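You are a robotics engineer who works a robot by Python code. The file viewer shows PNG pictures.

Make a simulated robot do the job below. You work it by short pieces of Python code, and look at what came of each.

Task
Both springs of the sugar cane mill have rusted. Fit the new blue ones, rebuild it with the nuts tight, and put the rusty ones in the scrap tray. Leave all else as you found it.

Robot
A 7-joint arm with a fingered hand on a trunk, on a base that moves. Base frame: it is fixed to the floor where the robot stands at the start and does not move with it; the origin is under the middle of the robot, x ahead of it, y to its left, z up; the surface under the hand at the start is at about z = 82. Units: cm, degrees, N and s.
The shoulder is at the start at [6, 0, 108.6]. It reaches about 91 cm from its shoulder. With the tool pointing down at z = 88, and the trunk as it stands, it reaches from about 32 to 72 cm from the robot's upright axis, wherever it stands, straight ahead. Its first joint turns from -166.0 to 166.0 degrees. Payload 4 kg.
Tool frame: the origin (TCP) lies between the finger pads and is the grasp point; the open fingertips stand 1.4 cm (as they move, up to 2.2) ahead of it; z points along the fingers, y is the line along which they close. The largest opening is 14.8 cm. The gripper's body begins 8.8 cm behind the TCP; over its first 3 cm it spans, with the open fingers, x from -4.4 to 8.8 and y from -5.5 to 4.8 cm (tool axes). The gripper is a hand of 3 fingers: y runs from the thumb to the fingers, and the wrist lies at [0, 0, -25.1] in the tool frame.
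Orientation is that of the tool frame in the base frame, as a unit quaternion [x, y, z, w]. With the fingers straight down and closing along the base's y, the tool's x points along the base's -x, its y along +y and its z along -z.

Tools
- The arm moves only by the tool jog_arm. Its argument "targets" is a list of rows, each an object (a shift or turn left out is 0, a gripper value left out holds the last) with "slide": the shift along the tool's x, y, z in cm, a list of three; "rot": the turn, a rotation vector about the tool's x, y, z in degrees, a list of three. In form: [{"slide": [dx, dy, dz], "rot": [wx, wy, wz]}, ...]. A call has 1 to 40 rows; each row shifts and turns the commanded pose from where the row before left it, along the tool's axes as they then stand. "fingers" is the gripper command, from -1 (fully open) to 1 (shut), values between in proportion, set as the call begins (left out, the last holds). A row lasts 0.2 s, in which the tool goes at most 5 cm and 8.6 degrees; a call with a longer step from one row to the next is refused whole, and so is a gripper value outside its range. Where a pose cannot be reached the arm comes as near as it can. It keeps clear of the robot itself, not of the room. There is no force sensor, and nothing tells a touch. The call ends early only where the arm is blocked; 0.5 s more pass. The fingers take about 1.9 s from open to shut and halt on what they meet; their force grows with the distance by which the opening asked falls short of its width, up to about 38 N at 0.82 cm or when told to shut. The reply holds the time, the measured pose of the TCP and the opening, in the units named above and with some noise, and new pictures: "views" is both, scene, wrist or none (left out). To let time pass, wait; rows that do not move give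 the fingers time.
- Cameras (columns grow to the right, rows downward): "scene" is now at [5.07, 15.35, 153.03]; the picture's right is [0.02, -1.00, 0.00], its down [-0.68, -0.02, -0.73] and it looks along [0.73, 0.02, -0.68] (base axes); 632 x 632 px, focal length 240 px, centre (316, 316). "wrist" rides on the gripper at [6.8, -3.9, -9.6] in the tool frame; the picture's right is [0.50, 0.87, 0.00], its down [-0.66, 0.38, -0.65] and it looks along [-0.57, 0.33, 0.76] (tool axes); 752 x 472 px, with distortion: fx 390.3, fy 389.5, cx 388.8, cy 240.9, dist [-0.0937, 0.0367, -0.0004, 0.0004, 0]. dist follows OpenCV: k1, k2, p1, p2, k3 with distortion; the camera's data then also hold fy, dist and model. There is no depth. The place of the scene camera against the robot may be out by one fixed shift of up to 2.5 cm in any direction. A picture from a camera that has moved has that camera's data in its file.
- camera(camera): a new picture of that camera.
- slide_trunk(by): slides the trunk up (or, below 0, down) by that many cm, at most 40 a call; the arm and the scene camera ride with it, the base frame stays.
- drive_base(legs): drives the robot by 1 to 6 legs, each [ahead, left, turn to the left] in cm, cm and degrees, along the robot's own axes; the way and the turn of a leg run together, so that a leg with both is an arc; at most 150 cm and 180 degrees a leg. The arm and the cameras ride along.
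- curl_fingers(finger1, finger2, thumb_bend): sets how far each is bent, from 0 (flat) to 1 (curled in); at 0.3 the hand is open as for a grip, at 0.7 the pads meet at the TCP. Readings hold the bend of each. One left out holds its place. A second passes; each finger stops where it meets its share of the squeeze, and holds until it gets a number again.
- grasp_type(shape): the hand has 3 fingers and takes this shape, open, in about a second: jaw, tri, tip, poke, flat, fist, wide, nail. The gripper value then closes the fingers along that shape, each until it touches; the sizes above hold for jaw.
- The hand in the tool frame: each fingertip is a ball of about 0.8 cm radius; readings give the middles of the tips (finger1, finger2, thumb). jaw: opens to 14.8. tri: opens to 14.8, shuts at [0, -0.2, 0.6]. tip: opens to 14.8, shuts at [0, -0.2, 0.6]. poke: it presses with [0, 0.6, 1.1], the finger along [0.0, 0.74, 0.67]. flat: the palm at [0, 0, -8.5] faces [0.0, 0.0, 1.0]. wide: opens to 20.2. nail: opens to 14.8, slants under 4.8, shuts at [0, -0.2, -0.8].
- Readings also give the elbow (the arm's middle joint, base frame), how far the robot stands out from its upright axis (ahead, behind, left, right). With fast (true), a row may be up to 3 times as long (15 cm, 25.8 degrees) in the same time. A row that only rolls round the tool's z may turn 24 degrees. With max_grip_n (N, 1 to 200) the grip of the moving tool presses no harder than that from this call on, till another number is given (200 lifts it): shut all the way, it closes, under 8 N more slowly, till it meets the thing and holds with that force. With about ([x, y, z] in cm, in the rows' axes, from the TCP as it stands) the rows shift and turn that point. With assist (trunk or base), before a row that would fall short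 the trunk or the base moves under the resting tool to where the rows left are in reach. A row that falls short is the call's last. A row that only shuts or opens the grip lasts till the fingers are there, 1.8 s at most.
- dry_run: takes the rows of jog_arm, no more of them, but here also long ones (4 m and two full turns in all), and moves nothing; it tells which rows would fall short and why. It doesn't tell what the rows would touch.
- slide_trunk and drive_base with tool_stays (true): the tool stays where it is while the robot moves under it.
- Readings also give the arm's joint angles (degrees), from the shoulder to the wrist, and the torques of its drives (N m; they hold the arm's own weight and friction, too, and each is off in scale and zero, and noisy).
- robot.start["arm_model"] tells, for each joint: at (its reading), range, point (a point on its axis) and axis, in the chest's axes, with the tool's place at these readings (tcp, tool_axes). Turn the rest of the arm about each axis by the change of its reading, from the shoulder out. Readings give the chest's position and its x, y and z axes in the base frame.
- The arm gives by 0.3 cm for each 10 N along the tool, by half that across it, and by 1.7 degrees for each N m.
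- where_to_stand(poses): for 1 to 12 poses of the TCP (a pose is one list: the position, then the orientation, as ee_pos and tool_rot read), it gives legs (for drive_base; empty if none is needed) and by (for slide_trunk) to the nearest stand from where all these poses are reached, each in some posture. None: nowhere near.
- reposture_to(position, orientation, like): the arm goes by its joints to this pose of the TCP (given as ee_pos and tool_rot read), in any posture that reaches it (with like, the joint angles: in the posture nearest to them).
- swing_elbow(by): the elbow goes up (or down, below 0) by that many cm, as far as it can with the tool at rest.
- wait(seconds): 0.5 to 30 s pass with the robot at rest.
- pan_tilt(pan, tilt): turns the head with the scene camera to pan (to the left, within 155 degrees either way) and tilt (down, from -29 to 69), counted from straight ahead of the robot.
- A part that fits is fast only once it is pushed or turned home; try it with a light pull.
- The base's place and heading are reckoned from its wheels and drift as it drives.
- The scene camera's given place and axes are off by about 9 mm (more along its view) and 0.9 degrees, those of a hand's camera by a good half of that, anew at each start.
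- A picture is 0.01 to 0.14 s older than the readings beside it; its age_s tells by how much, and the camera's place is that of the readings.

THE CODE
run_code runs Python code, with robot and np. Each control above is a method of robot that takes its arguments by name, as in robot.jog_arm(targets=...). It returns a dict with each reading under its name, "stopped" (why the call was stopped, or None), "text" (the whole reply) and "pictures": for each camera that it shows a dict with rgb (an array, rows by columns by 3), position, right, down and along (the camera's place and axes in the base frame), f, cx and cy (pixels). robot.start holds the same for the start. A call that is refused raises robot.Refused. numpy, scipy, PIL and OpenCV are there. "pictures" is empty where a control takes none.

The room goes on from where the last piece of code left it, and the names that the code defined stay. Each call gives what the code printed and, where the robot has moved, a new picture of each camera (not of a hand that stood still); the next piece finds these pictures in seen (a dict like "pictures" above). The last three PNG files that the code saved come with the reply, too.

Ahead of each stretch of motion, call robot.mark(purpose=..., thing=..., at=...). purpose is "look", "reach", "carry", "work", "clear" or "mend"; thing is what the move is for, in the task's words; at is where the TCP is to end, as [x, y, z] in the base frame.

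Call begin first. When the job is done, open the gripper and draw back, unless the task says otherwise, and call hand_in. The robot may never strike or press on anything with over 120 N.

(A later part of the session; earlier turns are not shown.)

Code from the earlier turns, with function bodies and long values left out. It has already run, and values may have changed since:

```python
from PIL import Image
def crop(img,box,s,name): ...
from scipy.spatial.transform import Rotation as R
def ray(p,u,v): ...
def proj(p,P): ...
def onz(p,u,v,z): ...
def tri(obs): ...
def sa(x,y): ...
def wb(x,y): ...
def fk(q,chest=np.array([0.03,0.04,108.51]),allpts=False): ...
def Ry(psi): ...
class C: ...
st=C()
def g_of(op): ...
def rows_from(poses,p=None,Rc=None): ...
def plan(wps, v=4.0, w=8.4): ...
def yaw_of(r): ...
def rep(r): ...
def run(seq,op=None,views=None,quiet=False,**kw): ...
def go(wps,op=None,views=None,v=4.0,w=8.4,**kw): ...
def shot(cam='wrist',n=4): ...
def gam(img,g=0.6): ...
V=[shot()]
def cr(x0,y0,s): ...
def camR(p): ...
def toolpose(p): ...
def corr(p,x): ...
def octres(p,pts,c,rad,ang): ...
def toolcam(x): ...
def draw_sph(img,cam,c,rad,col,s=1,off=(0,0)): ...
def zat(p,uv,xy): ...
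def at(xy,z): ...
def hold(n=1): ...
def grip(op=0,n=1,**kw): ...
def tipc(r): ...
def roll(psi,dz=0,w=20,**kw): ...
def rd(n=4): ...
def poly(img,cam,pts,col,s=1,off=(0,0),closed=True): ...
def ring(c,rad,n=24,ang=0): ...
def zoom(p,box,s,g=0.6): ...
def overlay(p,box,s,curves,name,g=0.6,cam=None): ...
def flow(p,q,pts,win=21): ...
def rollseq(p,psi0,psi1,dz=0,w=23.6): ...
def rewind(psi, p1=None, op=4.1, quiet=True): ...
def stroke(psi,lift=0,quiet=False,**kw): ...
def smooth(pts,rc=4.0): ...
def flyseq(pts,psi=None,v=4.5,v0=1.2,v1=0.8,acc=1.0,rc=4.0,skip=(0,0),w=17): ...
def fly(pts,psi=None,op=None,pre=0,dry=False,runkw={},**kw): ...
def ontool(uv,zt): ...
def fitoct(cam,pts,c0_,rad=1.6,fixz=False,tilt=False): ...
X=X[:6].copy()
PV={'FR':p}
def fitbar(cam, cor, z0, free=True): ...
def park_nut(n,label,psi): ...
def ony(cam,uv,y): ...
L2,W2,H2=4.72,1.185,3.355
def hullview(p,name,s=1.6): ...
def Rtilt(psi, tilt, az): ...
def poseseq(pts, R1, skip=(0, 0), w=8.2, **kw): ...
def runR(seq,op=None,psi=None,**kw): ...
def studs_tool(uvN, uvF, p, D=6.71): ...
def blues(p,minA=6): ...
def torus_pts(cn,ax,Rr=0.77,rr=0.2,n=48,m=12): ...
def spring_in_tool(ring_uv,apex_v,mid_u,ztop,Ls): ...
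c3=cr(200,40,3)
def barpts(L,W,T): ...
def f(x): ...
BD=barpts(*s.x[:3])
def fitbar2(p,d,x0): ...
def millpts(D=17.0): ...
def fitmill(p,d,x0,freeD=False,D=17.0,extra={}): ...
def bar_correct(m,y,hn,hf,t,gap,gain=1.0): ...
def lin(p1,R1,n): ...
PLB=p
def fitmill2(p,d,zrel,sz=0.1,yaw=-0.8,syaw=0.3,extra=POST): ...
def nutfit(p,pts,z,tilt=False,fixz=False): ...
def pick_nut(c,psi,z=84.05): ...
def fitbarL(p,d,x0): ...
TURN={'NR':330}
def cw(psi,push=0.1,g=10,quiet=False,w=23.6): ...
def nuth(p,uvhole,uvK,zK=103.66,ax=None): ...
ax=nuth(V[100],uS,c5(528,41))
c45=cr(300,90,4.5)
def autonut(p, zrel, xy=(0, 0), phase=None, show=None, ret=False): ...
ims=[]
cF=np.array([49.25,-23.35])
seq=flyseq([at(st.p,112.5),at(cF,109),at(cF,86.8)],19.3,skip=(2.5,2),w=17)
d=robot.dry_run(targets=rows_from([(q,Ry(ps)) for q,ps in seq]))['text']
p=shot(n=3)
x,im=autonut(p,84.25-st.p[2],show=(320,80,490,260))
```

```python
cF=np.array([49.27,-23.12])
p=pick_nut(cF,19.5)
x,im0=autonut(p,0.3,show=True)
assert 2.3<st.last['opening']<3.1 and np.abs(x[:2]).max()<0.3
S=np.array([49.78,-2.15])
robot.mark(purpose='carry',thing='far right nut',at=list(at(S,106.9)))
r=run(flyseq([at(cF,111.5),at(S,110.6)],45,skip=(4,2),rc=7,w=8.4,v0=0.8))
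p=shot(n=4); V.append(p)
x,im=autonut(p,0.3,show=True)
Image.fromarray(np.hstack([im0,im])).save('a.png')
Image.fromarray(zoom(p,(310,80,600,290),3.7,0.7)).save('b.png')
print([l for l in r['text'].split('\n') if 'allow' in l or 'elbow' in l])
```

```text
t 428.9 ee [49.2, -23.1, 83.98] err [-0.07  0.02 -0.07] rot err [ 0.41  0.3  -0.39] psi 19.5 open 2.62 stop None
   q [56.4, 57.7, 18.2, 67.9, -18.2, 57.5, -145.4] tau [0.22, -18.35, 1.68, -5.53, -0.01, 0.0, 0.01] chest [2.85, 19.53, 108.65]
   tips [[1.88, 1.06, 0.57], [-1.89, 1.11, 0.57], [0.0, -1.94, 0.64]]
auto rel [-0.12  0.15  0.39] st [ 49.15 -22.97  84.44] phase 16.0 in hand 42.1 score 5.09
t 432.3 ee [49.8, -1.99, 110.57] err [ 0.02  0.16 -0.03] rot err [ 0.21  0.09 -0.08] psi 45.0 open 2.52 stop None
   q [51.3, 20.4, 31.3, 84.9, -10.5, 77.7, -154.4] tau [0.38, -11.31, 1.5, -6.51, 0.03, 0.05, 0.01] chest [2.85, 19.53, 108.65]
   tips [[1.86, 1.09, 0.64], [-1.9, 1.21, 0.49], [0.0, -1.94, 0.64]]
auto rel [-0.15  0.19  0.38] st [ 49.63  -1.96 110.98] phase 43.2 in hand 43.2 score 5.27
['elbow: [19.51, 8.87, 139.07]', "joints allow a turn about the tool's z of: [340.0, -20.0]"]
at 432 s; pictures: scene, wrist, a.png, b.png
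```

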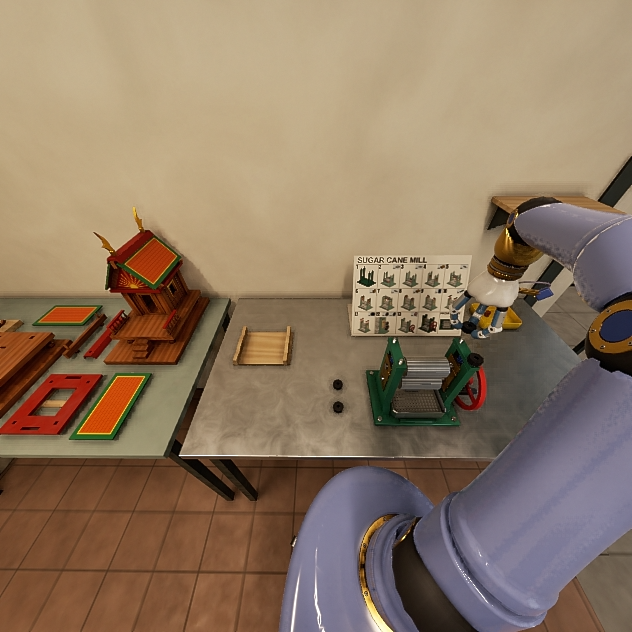

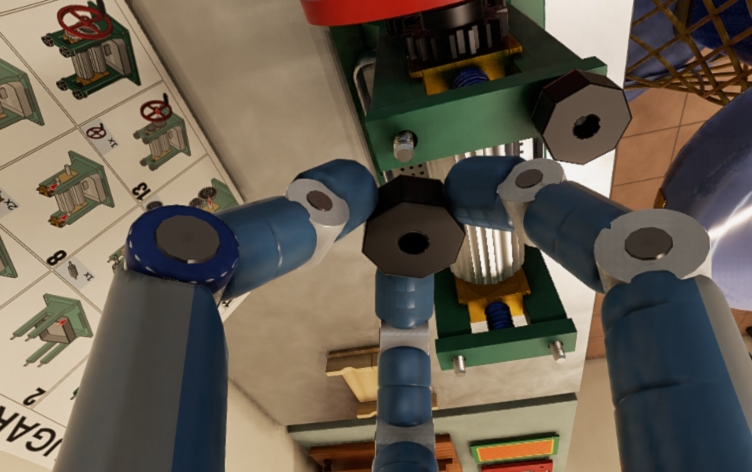

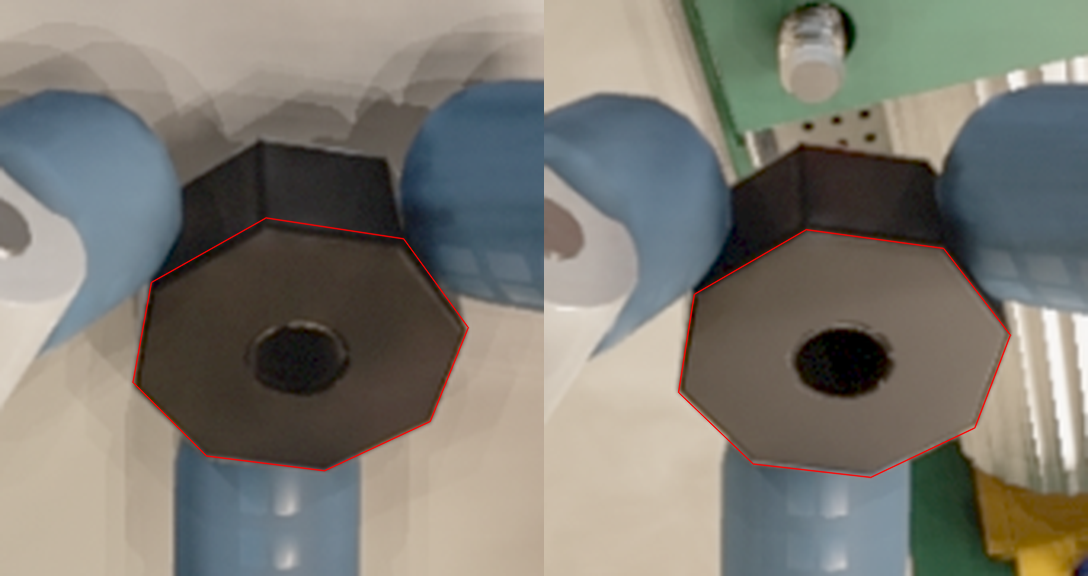

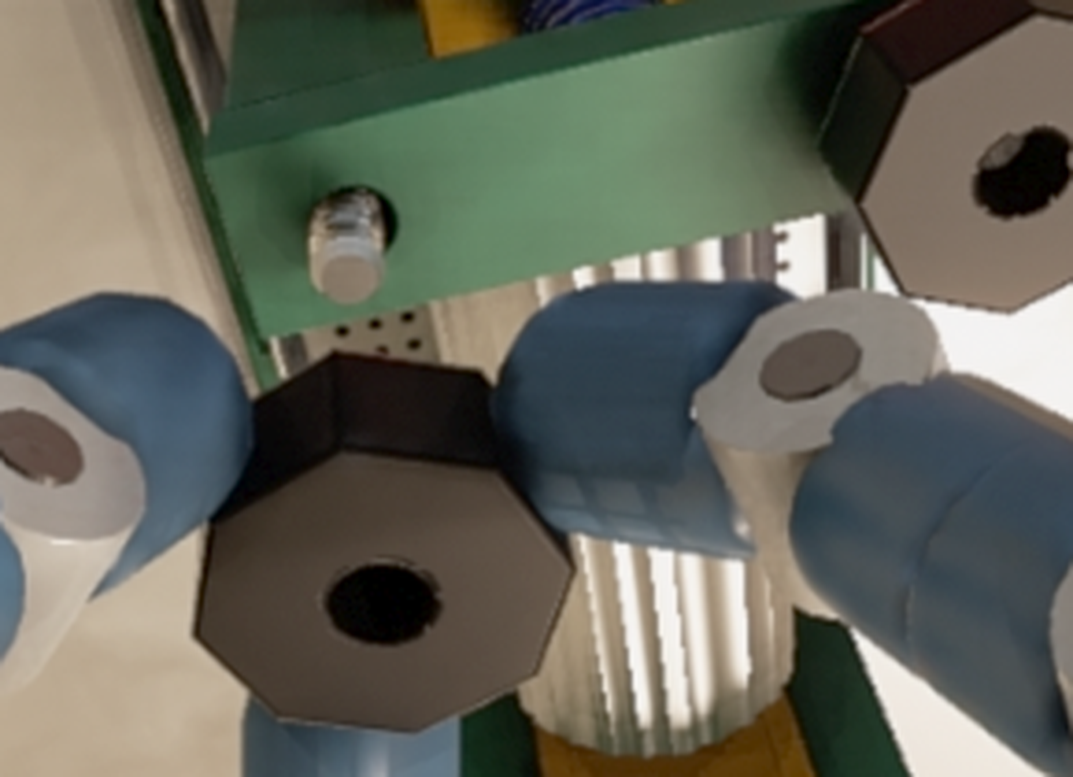

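```python
p=V[-1]
a=zoom(p,(360,110,420,170),9,0.8); b=zoom(p,(430,330,490,390),9,0.8)
c_=zoom(p,(530,315,590,375),9,0.8); d_=zoom(p,(570,40,630,100),9,0.8)
Image.fromarray(np.vstack([np.hstack([a,b]),np.hstack([c_,d_])])).save('a.png')
Image.fromarray(zoom(p,(350,165,480,290),8,0.45)).save('b.png')
```

```text
at 432 s; pictures: a.png, b.png
```

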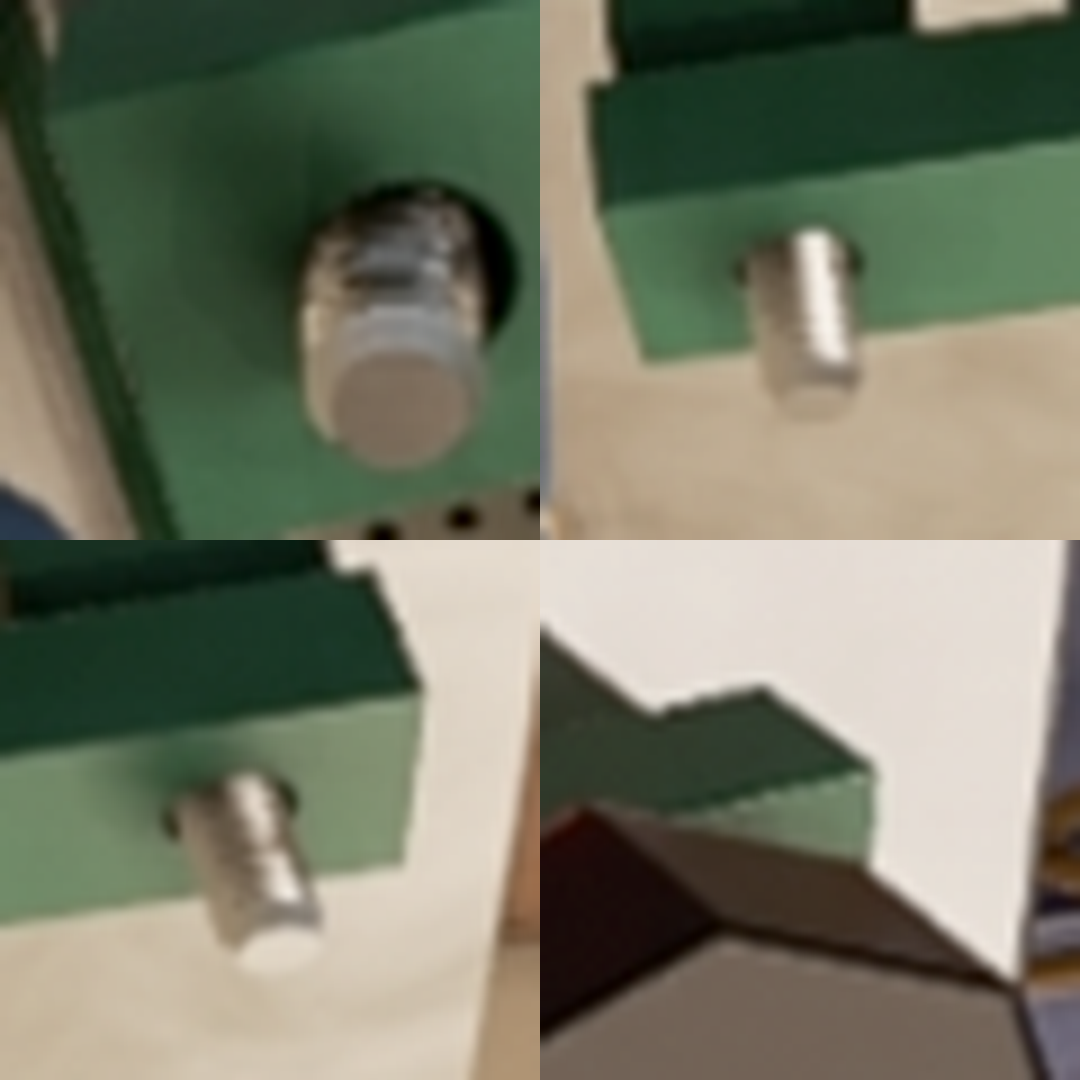

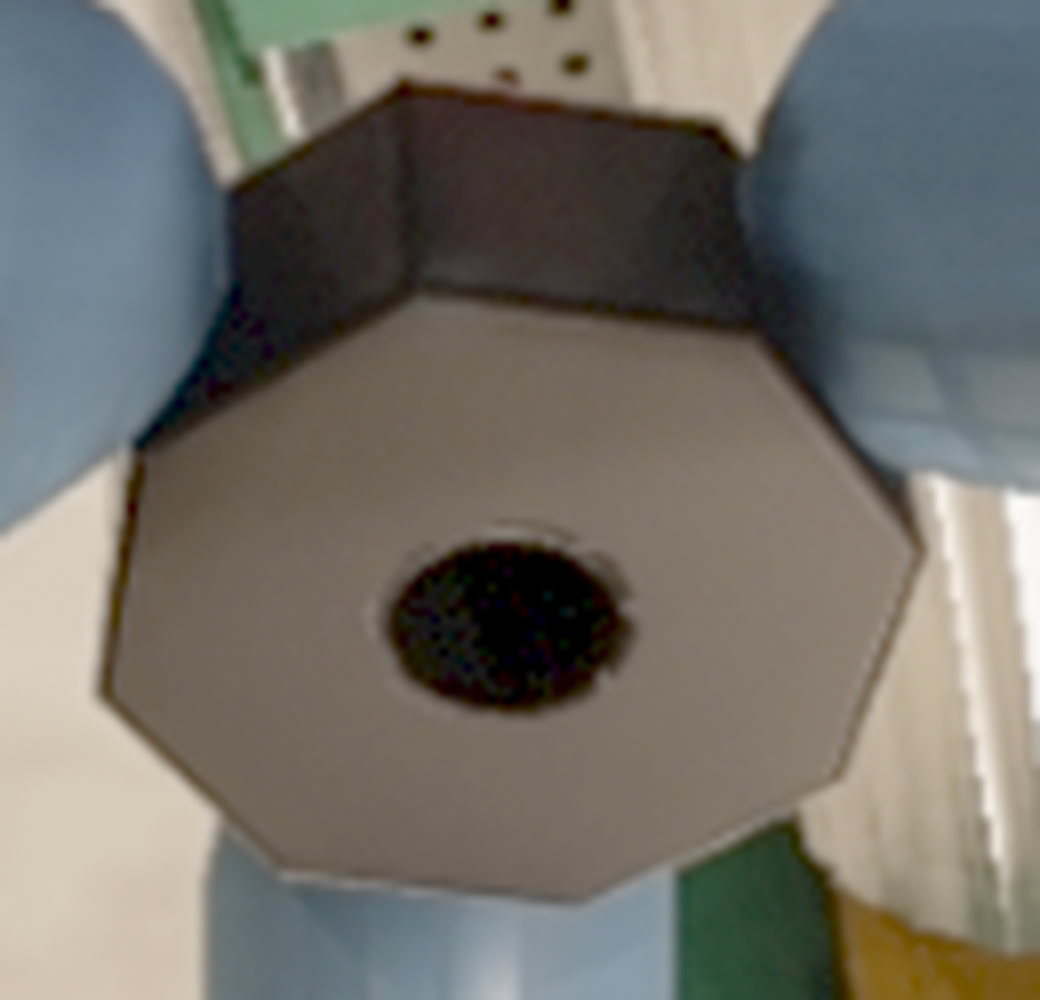

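```python
t,Rt=toolpose(p); pc=corr(p,X); c8=cr(350,165,8); c37=cr(310,80,3.7)
y=fitbarL(p,dict(fr=cr(360,110,9)(45,122),nr=cr(570,40,9)(337,230),nrb=cr(570,40,9)(222,146),fl=c8(243,57)),[46.4,-2,104.8])
uS=cr(360,110,9)(402,411)
s1=onz(pc,*uS,y[2]+1.3); print('stud rel',s1-t,'st',s1-t+st.p)
a,b,mid,yaw=studs_tool(uS,cr(430,330,9)(278,402),p,D=17.0); print(a,yaw)
a,b,mid,yaw=studs_tool(cr(530,315,9)(282,410),cr(430,330,9)(278,402),p); print(a+st.p,b+st.p,yaw)
pts=[c8(*q) for q in [(418,286),(759,332),(924,548),(841,778),(588,906),(283,877),(101,693),(137,450)]]
c,x=nutfit(p,pts,110.9,tilt=True); c2,x2=nutfit(p,pts,110.9)
bot=x[:3]+R.from_rotvec([x[4],x[5],0],degrees=True).apply([0,0,-2.0])
print('bottom - stud',bot-s1, x2[:3]-[0,0,2]-s1)
```

```text
bar st [ 46.23  -2.23 105.14] yaw [-0.33  3.03  3.91] res [  2.   -2.   14.3  11.9 -20.6 -12.8   1.5   0.8  10.1  13. ]
stud rel [-0.15 -0.32 -4.16] st [ 49.63  -2.47 106.44]
[-0.12 -0.18 -4.42] 89.46364729313939
[ 43.12  15.05 106.03] [ 49.83  14.93 106.03] -1.0493928531585859
nut st [ 49.62  -1.95 110.94] rel [-0.16  0.2   0.34] tool [-0.03  0.25 -0.34] phase 43.6 tilt [ 0.2 -0.2] rms 0.32
nut st [ 49.62  -1.96 110.95] rel [-0.16  0.19  0.35] tool [-0.02  0.25 -0.35] phase 43.6 tilt [0. 0.] rms 0.33
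bottom - stud [-0.01  0.52  2.51] [-0.01  0.5   2.52]
at 432 s; pictures: none, as the robot has not moved
```

```python
print(BD['nrb'],L2,W2,H2); BD['nrb']=(-4.7617,-1.1853,-1.159)
y=fitbarL(p,dict(fr=cr(360,110,9)(45,122),nr=cr(570,40,9)(337,230),nrb=cr(570,40,9)(222,146),fl=c8(243,57)),[46.4,-2,104.8])
s1=onz(pc,*uS,y[2]+1.3); print('stud rel',s1-t,'st',s1-t+st.p)
print('bottom - stud',bot-s1)
```

```text
(-4.72, -1.185, -3.355) 4.72 1.185 3.355
bar st [ 46.25  -2.26 104.83] yaw [-0.07 -0.03 -0.04] res [-0.4 -0.  -0.3 -0.3  0.3  0.4  0.4 -0.1 -0.1 -0.1]
stud rel [-0.12 -0.15 -4.47] st [ 49.66  -2.3  106.13]
bottom - stud [-0.04  0.35  2.82]
at 432 s; pictures: none, as the robot has not moved
```

```python
p0=V[-1]; z0=st.p[2]
A0=st.p[:2]+np.array([0.04,-0.36]); A=np.array([49.66,-2.31])
r=run([(at(A0,z0-dz),st.psi) for dz in (1.0,1.9,2.45,2.75,3.05,3.3,3.45)])
p=shot(n=4); V.append(p); x,im=autonut(p,0.35,xy=(-0.15,0.2),show=True)
Image.fromarray(zoom(p,(320,90,510,300),5,0.5)).save('a.png')
```

```text
t 434.1 ee [49.95, -2.33, 107.0] err [ 0.13  0.18 -0.15] rot err [ 0.36  0.03 -0.08] psi 45.0 open 2.59 stop None
   q [51.4, 22.2, 30.6, 88.8, -11.3, 72.4, -154.2] tau [0.79, -12.51, 0.57, -6.8, -0.54, -0.54, 0.03] chest [2.86, 19.56, 108.65]
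   tips [[1.82, 1.19, 0.64], [-1.97, 1.23, 0.46], [0.02, -1.76, 0.63]]
auto rel [-0.18  0.3   0.38] st [ 49.64  -2.21 107.53] phase 41.7 in hand 41.7 score 5.21
at 434 s; pictures: scene, wrist, a.png
```

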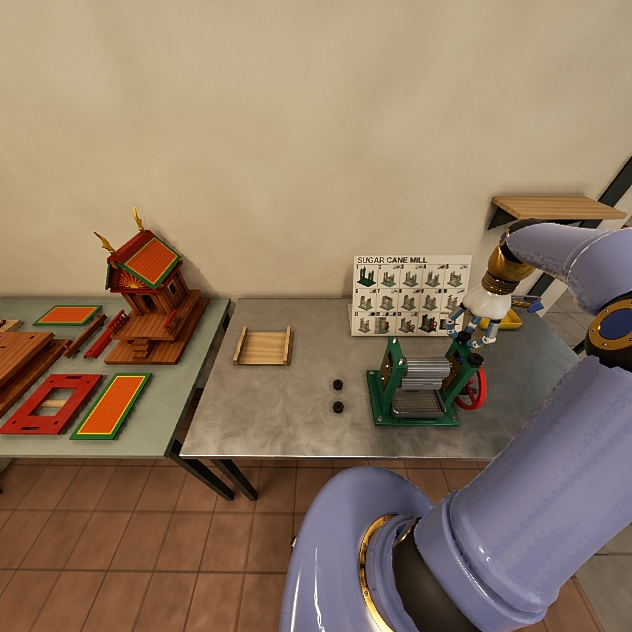

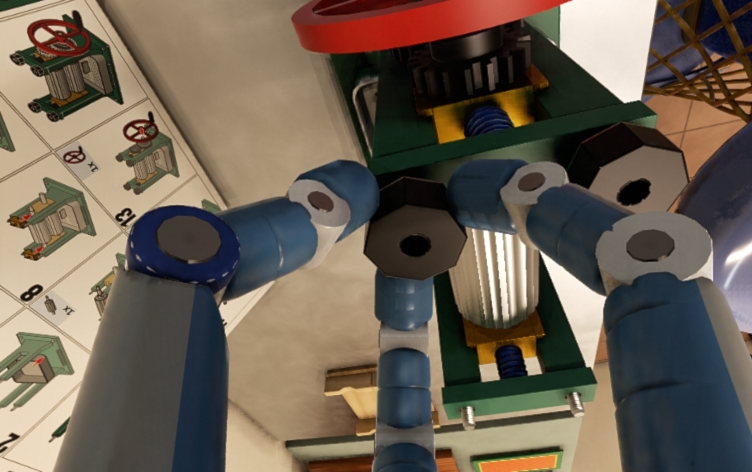

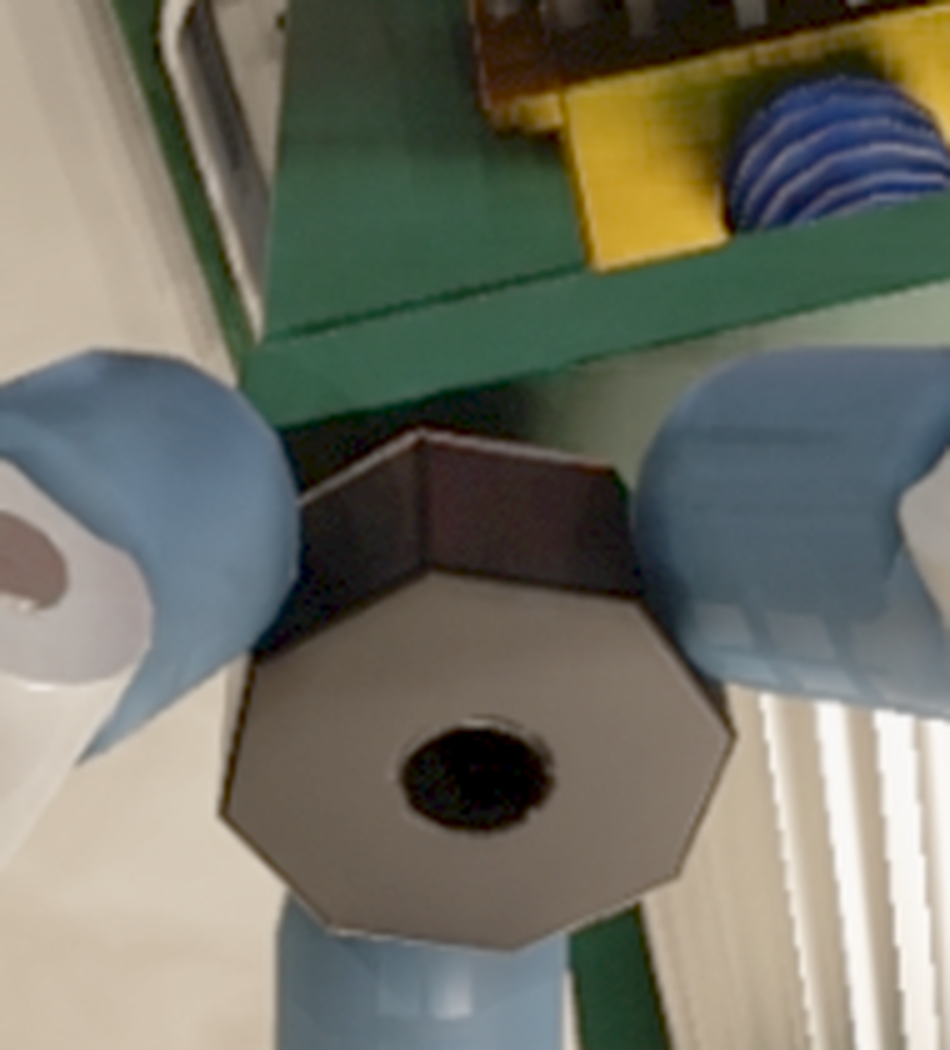

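```python
def first_stroke(n,A,lo,zp):
    r=run([(at(A,(st.p[2]+zp)/2),st.psi),(at(A,zp),st.psi)],op=0,max_grip_n=9,quiet=True); print('pressed',r['joint torques'])
    TURN[n]=st.psi-lo
    r=run(rollseq(st.p,st.psi,lo),quiet=True); print('end',r['joint torques'],r['fingertips'],r['opening'],r['stopped'])
    assert not r['stopped']
def back(hi,z,zrel,A=None):
    r=rewind(hi,None if A is None else at(A,z),op=4.2); assert not r['stopped']
    p=shot(n=3); V.append(p); x,im=autonut(p,zrel,show=True); return x,im
def more(n,lo,push=0.08):
    d=st.psi-lo; r=cw(lo,push,quiet=True); TURN[n]+=d; print('end',TURN[n],r['joint torques'],r['fingertips'],r['opening'],r['stopped']); assert not r['stopped']
    return r
A=np.array([49.65,-2.25])
robot.mark(purpose='work',thing='far right nut',at=list(at(A,106.55)))
first_stroke('FR',A,-285,106.85)
x,im1=back(45,106.8,0.6,A)
more('FR',-285)
x,im2=back(45,None,0.55)
Image.fromarray(np.hstack([im1,im2])).save('a.png')
```

```text
pressed [-0.13, -9.58, 1.15, -3.67, 0.14, 0.73, -0.02]
end [0.94, -11.07, -1.8, -4.21, -0.28, 0.64, 0.05] [[1.68, 1.12, 0.48], [-2.0, 1.01, 0.51], [-0.05, -1.9, 0.64]] 2.57 None
auto rel [0.01 0.01 0.62] st [ 49.66  -2.24 107.42] phase 28.5 in hand 28.3 score 5.09
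end 660.0 [1.17, -12.34, -2.98, -5.63, -0.82, -0.16, 0.03] [[1.72, 0.97, 0.62], [-1.92, 1.0, 0.56], [0.02, -1.95, 0.67]] 2.62 None
auto rel [0.04 0.09 0.57] st [ 49.69  -2.16 107.29] phase 14.8 in hand 15.0 score 5.36
at 452 s; pictures: scene, wrist, a.png
```

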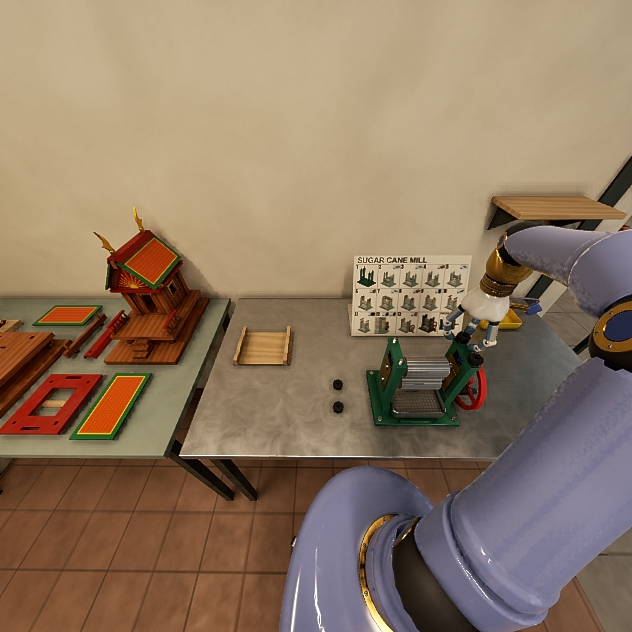

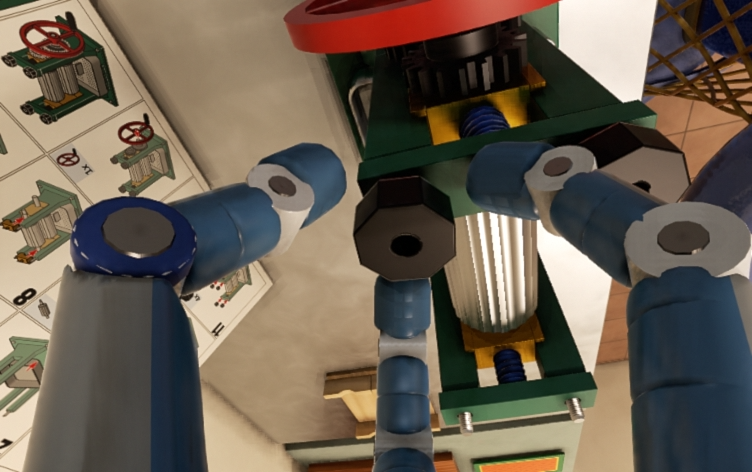

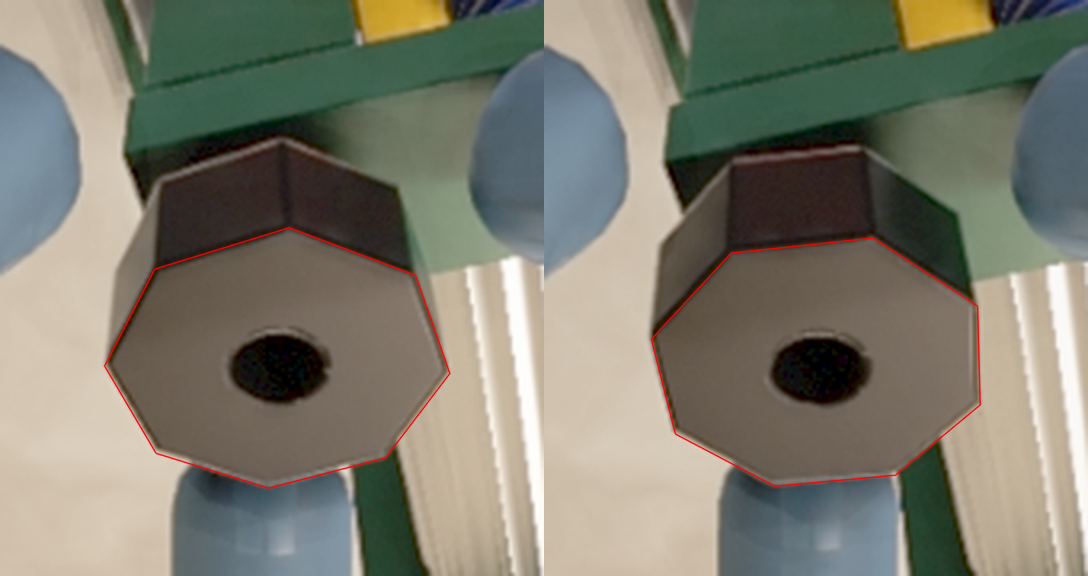

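```python
def tighten(n,lo,free=120,goal=0.5):
    r=cw(st.psi-free,0,g=18,quiet=True,w=20); TURN[n]+=free
    while True:
        p=shot(n=2); V.append(p); x,im=autonut(p,0.45,show=True)
        tq=np.mean([r['joint torques'][6]])
        f=np.array(r['fingertips'])
        print('psi',st.psi,'turn',TURN[n],'tau',r['joint torques'],r['fingertips'],r['opening'])
        if tq>=goal or r['stopped'] or f[0][1]<0.15 or r['opening']<2.2: break
        d=40 if tq<0.17 else float(np.clip((goal+0.07-tq)/0.006,12,35))
        if st.psi-d<lo: print('out of range'); break
        r=run(rollseq(st.p,st.psi,st.psi-d,w=14),quiet=True); TURN[n]+=d
    return x,im
more('FR',-285); x,im1=back(45,None,0.5)
more('FR',-285); x,im2=back(45,None,0.5)
x,im3=tighten('FR',-285)
Image.fromarray(np.hstack([im2,im3])).save('a.png')
```

```text
end 990.0 [0.55, -13.02, -1.19, -7.12, -0.11, -0.24, 0.0] [[1.73, 1.15, 0.5], [-2.02, 0.99, 0.61], [-0.04, -1.9, 0.64]] 2.52 None
auto rel [-0.03  0.13  0.52] st [ 49.62  -2.12 107.16] phase 42.0 in hand 41.9 score 5.48
end 1320.0 [0.31, -12.72, -1.67, -6.69, -0.25, 0.05, 0.03] [[1.57, 1.04, 0.53], [-1.99, 0.96, 0.58], [-0.04, -2.02, 0.49]] 2.73 None
auto rel [-0.07  0.14  0.49] st [ 49.58  -2.11 107.05] phase 26.2 in hand 26.2 score 5.19
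auto rel [-0.05  0.15  0.51] st [ 49.6   -2.1  107.07] phase 1.1 in hand 31.4 score 5.72
psi -75.0 turn 1440.0 tau [0.49, -13.2, -0.15, -8.5, -0.22, -1.11, 0.07] [[1.87, 0.94, 0.59], [-1.81, 1.11, 0.54], [-0.03, -1.92, 0.53]] 2.43
auto rel [0.01 0.14 0.53] st [ 49.66  -2.11 107.09] phase 6.1 in hand 31.6 score 4.97
psi -115.0 turn 1480.0 tau [0.43, -13.11, -0.51, -8.76, -0.16, -1.21, 0.18] [[1.85, 0.96, 0.59], [-1.82, 1.0, 0.58], [-0.01, -1.86, 0.63]] 2.46
auto rel [ 0.06 -0.02  0.39] st [ 49.71  -2.27 106.95] phase 22.5 in hand 37.7 score 5.01
psi -150.0 turn 1515.0 tau [0.5, -13.35, -1.04, -8.94, -0.12, -1.31, 0.25] [[1.88, 0.83, 0.57], [-1.81, 1.09, 0.63], [-0.01, -1.86, 0.63]] 2.46
auto rel [ 0.03 -0.07  0.4 ] st [ 49.68  -2.32 106.96] phase 36.0 in hand 40.7 score 5.25
psi -185.0 turn 1550.0 tau [1.95, -13.75, -1.9, -8.66, -0.37, -1.74, 0.45] [[1.88, 0.83, 0.57], [-1.81, 1.09, 0.63], [-0.01, -1.96, 0.57]] 2.48
auto rel [-0.1  -0.07  0.35] st [ 49.55  -2.32 106.91] phase 19.7 in hand 44.2 score 5.21
psi -205.0 turn 1570.0 tau [3.23, -13.78, -3.78, -8.18, -0.95, -1.25, 0.49] [[1.88, 0.83, 0.57], [-1.81, 1.09, 0.63], [-0.01, -1.96, 0.57]] 2.51
auto rel [-0.32  0.13  0.36] st [ 49.33  -2.12 106.92] phase 18.2 in hand 11.3 score 4.84
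psi -218.33333333333334 turn 1583.3333333333333 tau [2.16, -13.29, -3.0, -6.27, -0.68, 0.52, 0.49] [[1.67, 0.43, 0.56], [-1.81, 1.36, 0.59], [0.02, -1.8, 0.48]] 2.44
auto rel [-0.25  0.17  0.39] st [ 49.4   -2.08 106.95] phase 12.6 in hand 18.7 score 5.2
psi -231.66666666666669 turn 1596.6666666666665 tau [1.4, -13.16, -2.45, -5.88, -0.31, 0.77, 0.65] [[1.76, 0.42, 0.45], [-1.81, 1.36, 0.59], [0.02, -1.8, 0.48]] 2.45
at 477 s; pictures: scene, wrist, a.png
```

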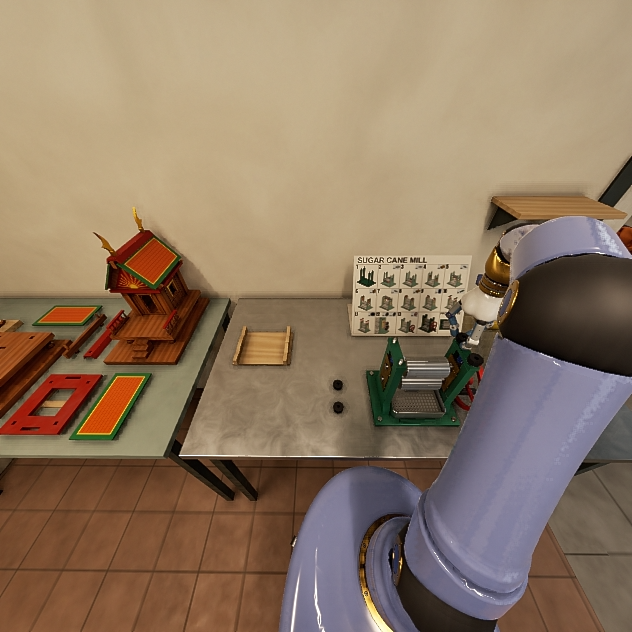

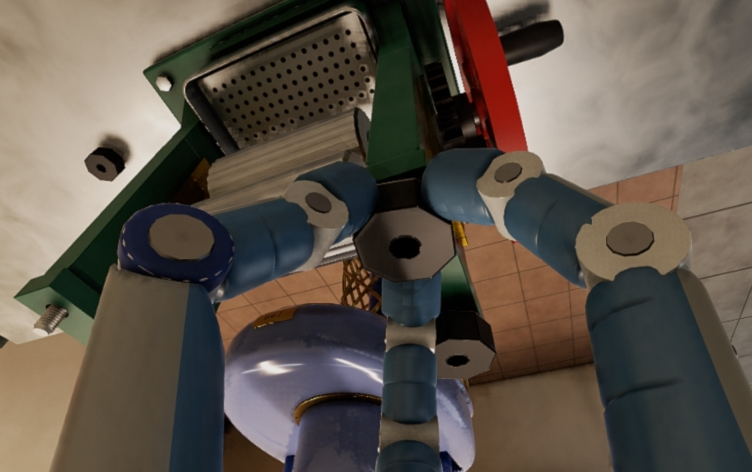

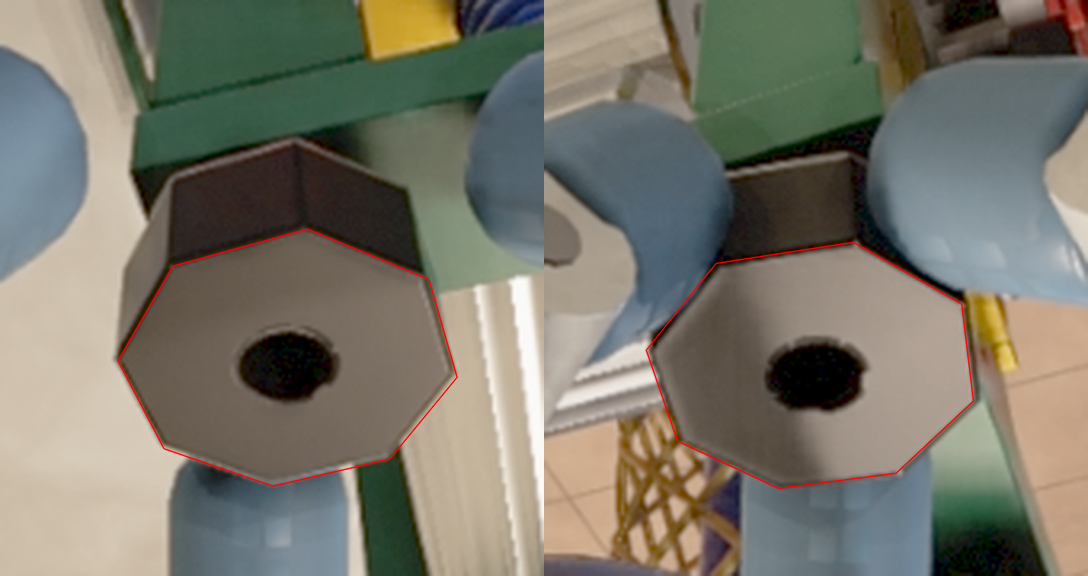

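```python
robot.mark(purpose='clear',thing='far right nut',at=list(at(A,112)))
r=run(hold(1),op=5.0,max_grip_n=12)
p=shot(n=4); V.append(p); x,im=autonut(p,0.4,show=True); ims=[im]
for n in ('NL','FL'):
    x,im=autonut(PV[n],0.25,show=True); ims.append(im); print(n,x[3]%45)
Image.fromarray(np.hstack(ims[:2])).save('a.png')
print(onz(corr(p,X),103,165,84.2)-toolpose(p)[0]+st.p)
```

```text
t 478.5 ee [49.83, -2.24, 106.44] err [ 0.18  0.01 -0.12] rot err [ 0.31 -0.15  0.07] psi -231.7 open 5.08 stop None
   q [16.4, 20.1, -15.2, 90.3, 5.8, 70.4, 108.9] tau [0.06, -11.92, -0.84, -6.16, 0.04, -0.04, -0.01] chest [2.93, 19.55, 108.63]
   tips [[2.89, 1.64, 0.54], [-2.82, 1.65, 0.55], [0.08, -3.24, 0.6]]
auto rel [-0.07  0.17  0.33] st [ 49.58  -2.08 106.89] phase 13.1 in hand 19.8 score 5.44
auto rel [0.01 0.14 0.23] st [42.01 28.64 84.28] phase 37.2 in hand 37.2 score 4.91
NL 37.19574261074038
auto rel [-0.11 -0.02  0.19] st [49.39 28.48 84.24] phase 37.4 in hand 17.3 score 5.44
FL 37.44182510130807
[50.49 27.86 84.25]
at 479 s; pictures: scene, wrist, a.png
```

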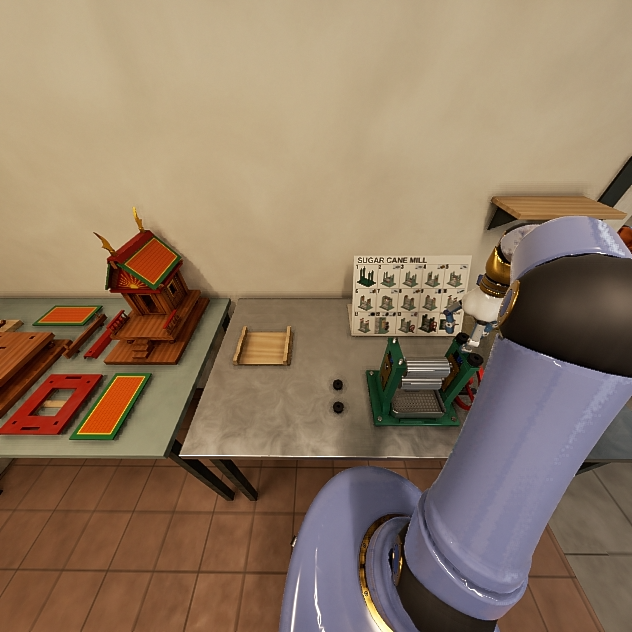

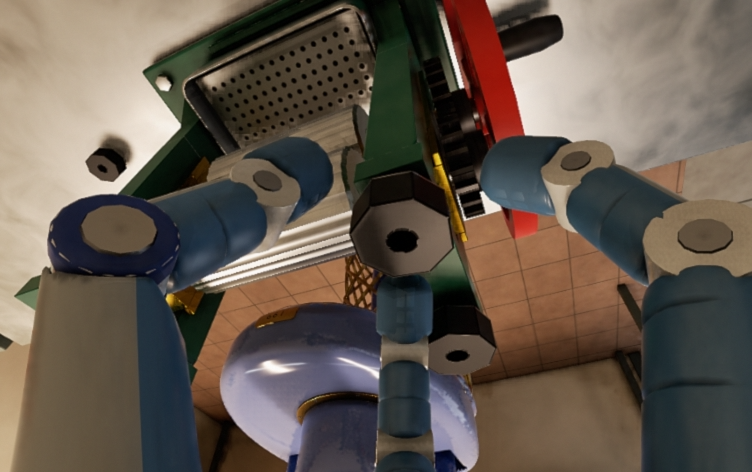

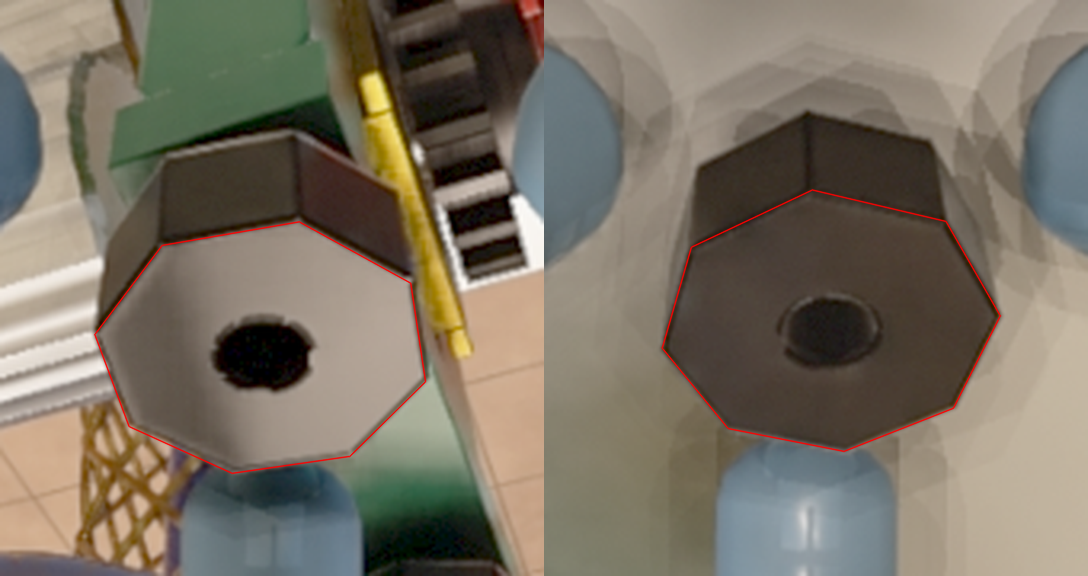

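```python
cN=np.array([42.55,28.4])
robot.mark(purpose='reach',thing='near left nut',at=list(at(cN,84.05)))
seq=flyseq([at(st.p,113),at(cN,111.5),at(cN,86.8)],82,skip=(2.5,2),w=17)
print(len(seq),[tuple(np.round(q,1).tolist()) for q,_ in seq])
d=robot.dry_run(targets=rows_from([(q,Ry(ps)) for q,ps in seq]))['text']; print(d)
assert d.startswith('every row')
r=run(seq,op=5.0,fast=True)
p=shot(n=3); V.append(p); x,im=autonut(p,84.25-st.p[2],show=(320,80,490,260)); Image.fromarray(im).save('a.png')
```

```text
22 [(49.6, -2.2, 108.2), (49.6, -2.1, 110.8), (49.2, -0.2, 112.7), (48.5, 2.6, 112.8), (47.9, 5.4, 112.6), (47.2, 8.3, 112.5), (46.6, 11.1, 112.3), (45.9, 13.9, 112.2), (45.3, 16.7, 112.1), (44.6, 19.5, 111.9), (44.0, 22.3, 111.8), (43.3, 25.2, 111.6), (42.7, 27.6, 110.3), (42.6, 28.4, 107.6), (42.6, 28.4, 104.7), (42.6, 28.4, 101.8), (42.6, 28.4, 98.9), (42.6, 28.4, 96.0), (42.6, 28.4, 93.1), (42.6, 28.4, 90.3), (42.6, 28.4, 88.1), (42.6, 28.4, 86.8)]
every row is in reach
fingertips at the last pose, as now bent (base frame): [[40.7, 25.9, 86.2], [41.4, 31.5, 86.2], [46.0, 28.0, 86.2]]
t 483.4 ee [42.76, 28.64, 86.81] err [0.21 0.24 0.01] rot err [ 0.11  0.4  -0.35] psi 82.0 open 5.08 stop None
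   q [5.9, 24.1, 23.4, 128.6, -18.2, 30.7, -140.2] tau [-0.2, -10.88, 0.83, -3.48, 0.01, -0.08, 0.05] chest [2.94, 19.56, 108.62]
   tips [[2.89, 1.67, 0.6], [-2.82, 1.65, 0.55], [0.08, -3.24, 0.6]]
auto rel [-0.18  0.03 -2.7 ] st [42.37 28.43 84.1 ] phase 37.8 in hand 1.1 score 6.24
at 483 s; pictures: scene, wrist, a.png
```

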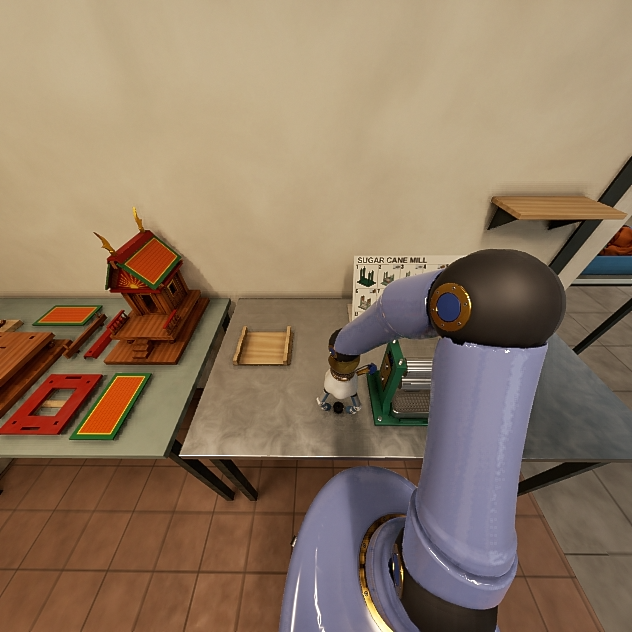

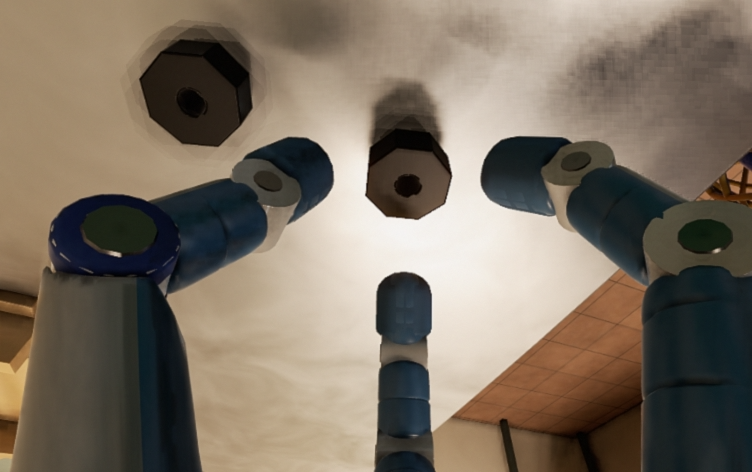

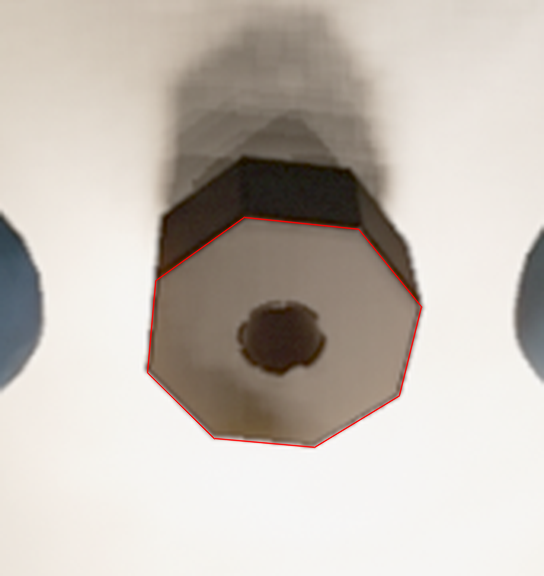

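```python
s=shot('scene',4)
Image.fromarray(zoom(s,(305,330,435,440),8,0.7)).save('a.png')
pw=V[-1]; print(pw['position'])
x2,im=autonut(pw,84.2-st.p[2],xy=onz(corr(pw,X),191,102,84.2)[:2]-toolpose(pw)[0][:2],show=(110,10,280,190)); Image.fromarray(im).save('b.png')
# how far the shaft ends stand out on the left: ray of the upper end's face centre in the picture from the left bar
pc=corr(PLB,X); t,_=toolpose(PLB)
for uv in (c3(750,252),c3(692,103)):
    o,d=ray(pc,*uv); k=(46.55-o[0])/d[0]; print(o+d*k)
```

```text
[45.7  21.18 96.36]
auto rel [ 7.44 -0.41 -2.62] st [49.99 27.99 84.18] phase 38.1 in hand 1.4 score 5.83
[46.55 16.58 98.57]
[46.55 16.55 92.27]
at 483 s; pictures: a.png, b.png
```

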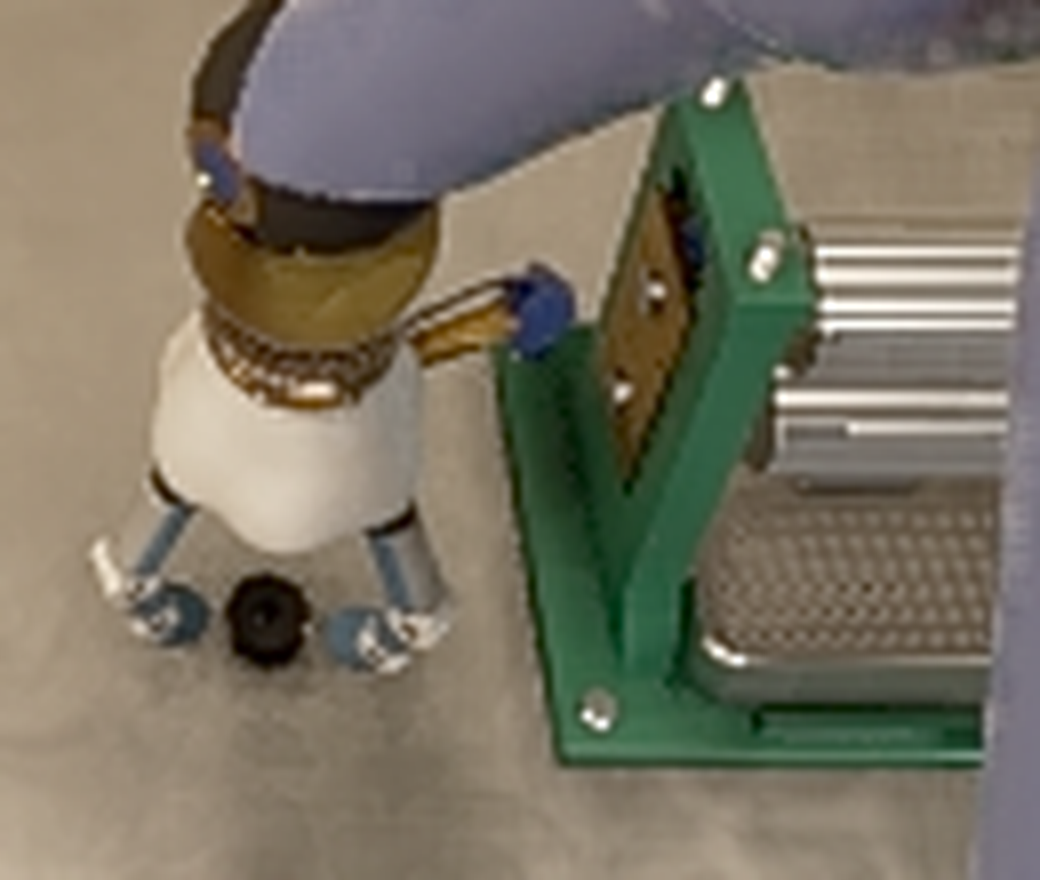

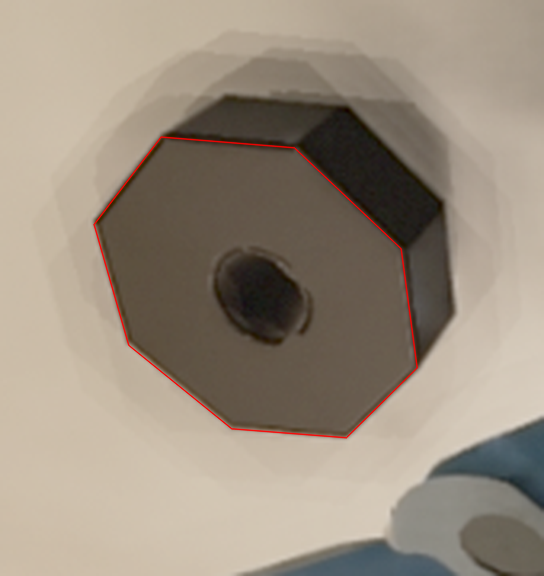

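```python
cN=np.array([42.39,28.43]); cF=np.array([49.99,28.0])
p=pick_nut(cN,82.5,z=83.95)
x,im0=autonut(p,0.3,show=True)
assert 2.3<st.last['opening']<3.1 and np.abs(x[:2]).max()<0.35
S=np.array([43.12,14.9])
robot.mark(purpose='carry',thing='near left nut',at=list(at(S,106.9)))
r=run(flyseq([at(cN,112),at(S,110.6)],78,skip=(4,2),rc=5,w=8.4,v0=0.8))
p=shot(n=4); V.append(p)
x,im=autonut(p,0.3,show=True)
Image.fromarray(zoom(p,(350,165,480,290),8,0.45)).save('b.png')
Image.fromarray(zoom(p,(220,60,520,290),3.6,0.7)).save('a.png')
print([l for l in r['text'].split('\n') if 'allow' in l or 'elbow' in l])
```

```text
t 485.8 ee [42.56, 28.56, 84.09] err [0.17 0.13 0.14] rot err [ 0.02  0.32 -0.37] psi 82.5 open 2.66 stop None
   q [3.2, 28.2, 20.5, 129.2, -21.9, 26.0, -137.3] tau [-0.05, -10.77, 0.85, -3.34, -0.03, -0.05, 0.02] chest [2.94, 19.55, 108.61]
   tips [[1.85, 1.0, 0.57], [-1.88, 1.02, 0.63], [-0.05, -2.07, 0.61]]
auto rel [-0.    0.03  0.29] st [42.39 28.46 84.24] phase 37.0 in hand 44.9 score 5.91
t 489.5 ee [43.48, 14.96, 110.61] err [0.36 0.06 0.01] rot err [0.02 0.16 0.07] psi 78.0 open 2.71 stop None
   q [85.4, 35.2, 105.9, 109.3, -34.0, 83.1, -139.6] tau [0.24, -6.41, 4.1, -5.64, 0.0, 0.03, -0.04] chest [2.9, 19.56, 108.63]
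   tips [[1.65, 0.97, 0.59], [-1.84, 1.05, 0.53], [-0.05, -2.07, 0.61]]
auto rel [0.01 0.14 0.18] st [ 43.13  15.04 110.78] phase 32.2 in hand 44.1 score 5.57
['elbow: [13.61, 1.07, 136.77]', "joints allow a turn about the tool's z of: [340.0, -60.0]"]
at 489 s; pictures: scene, wrist, b.png, a.png
```

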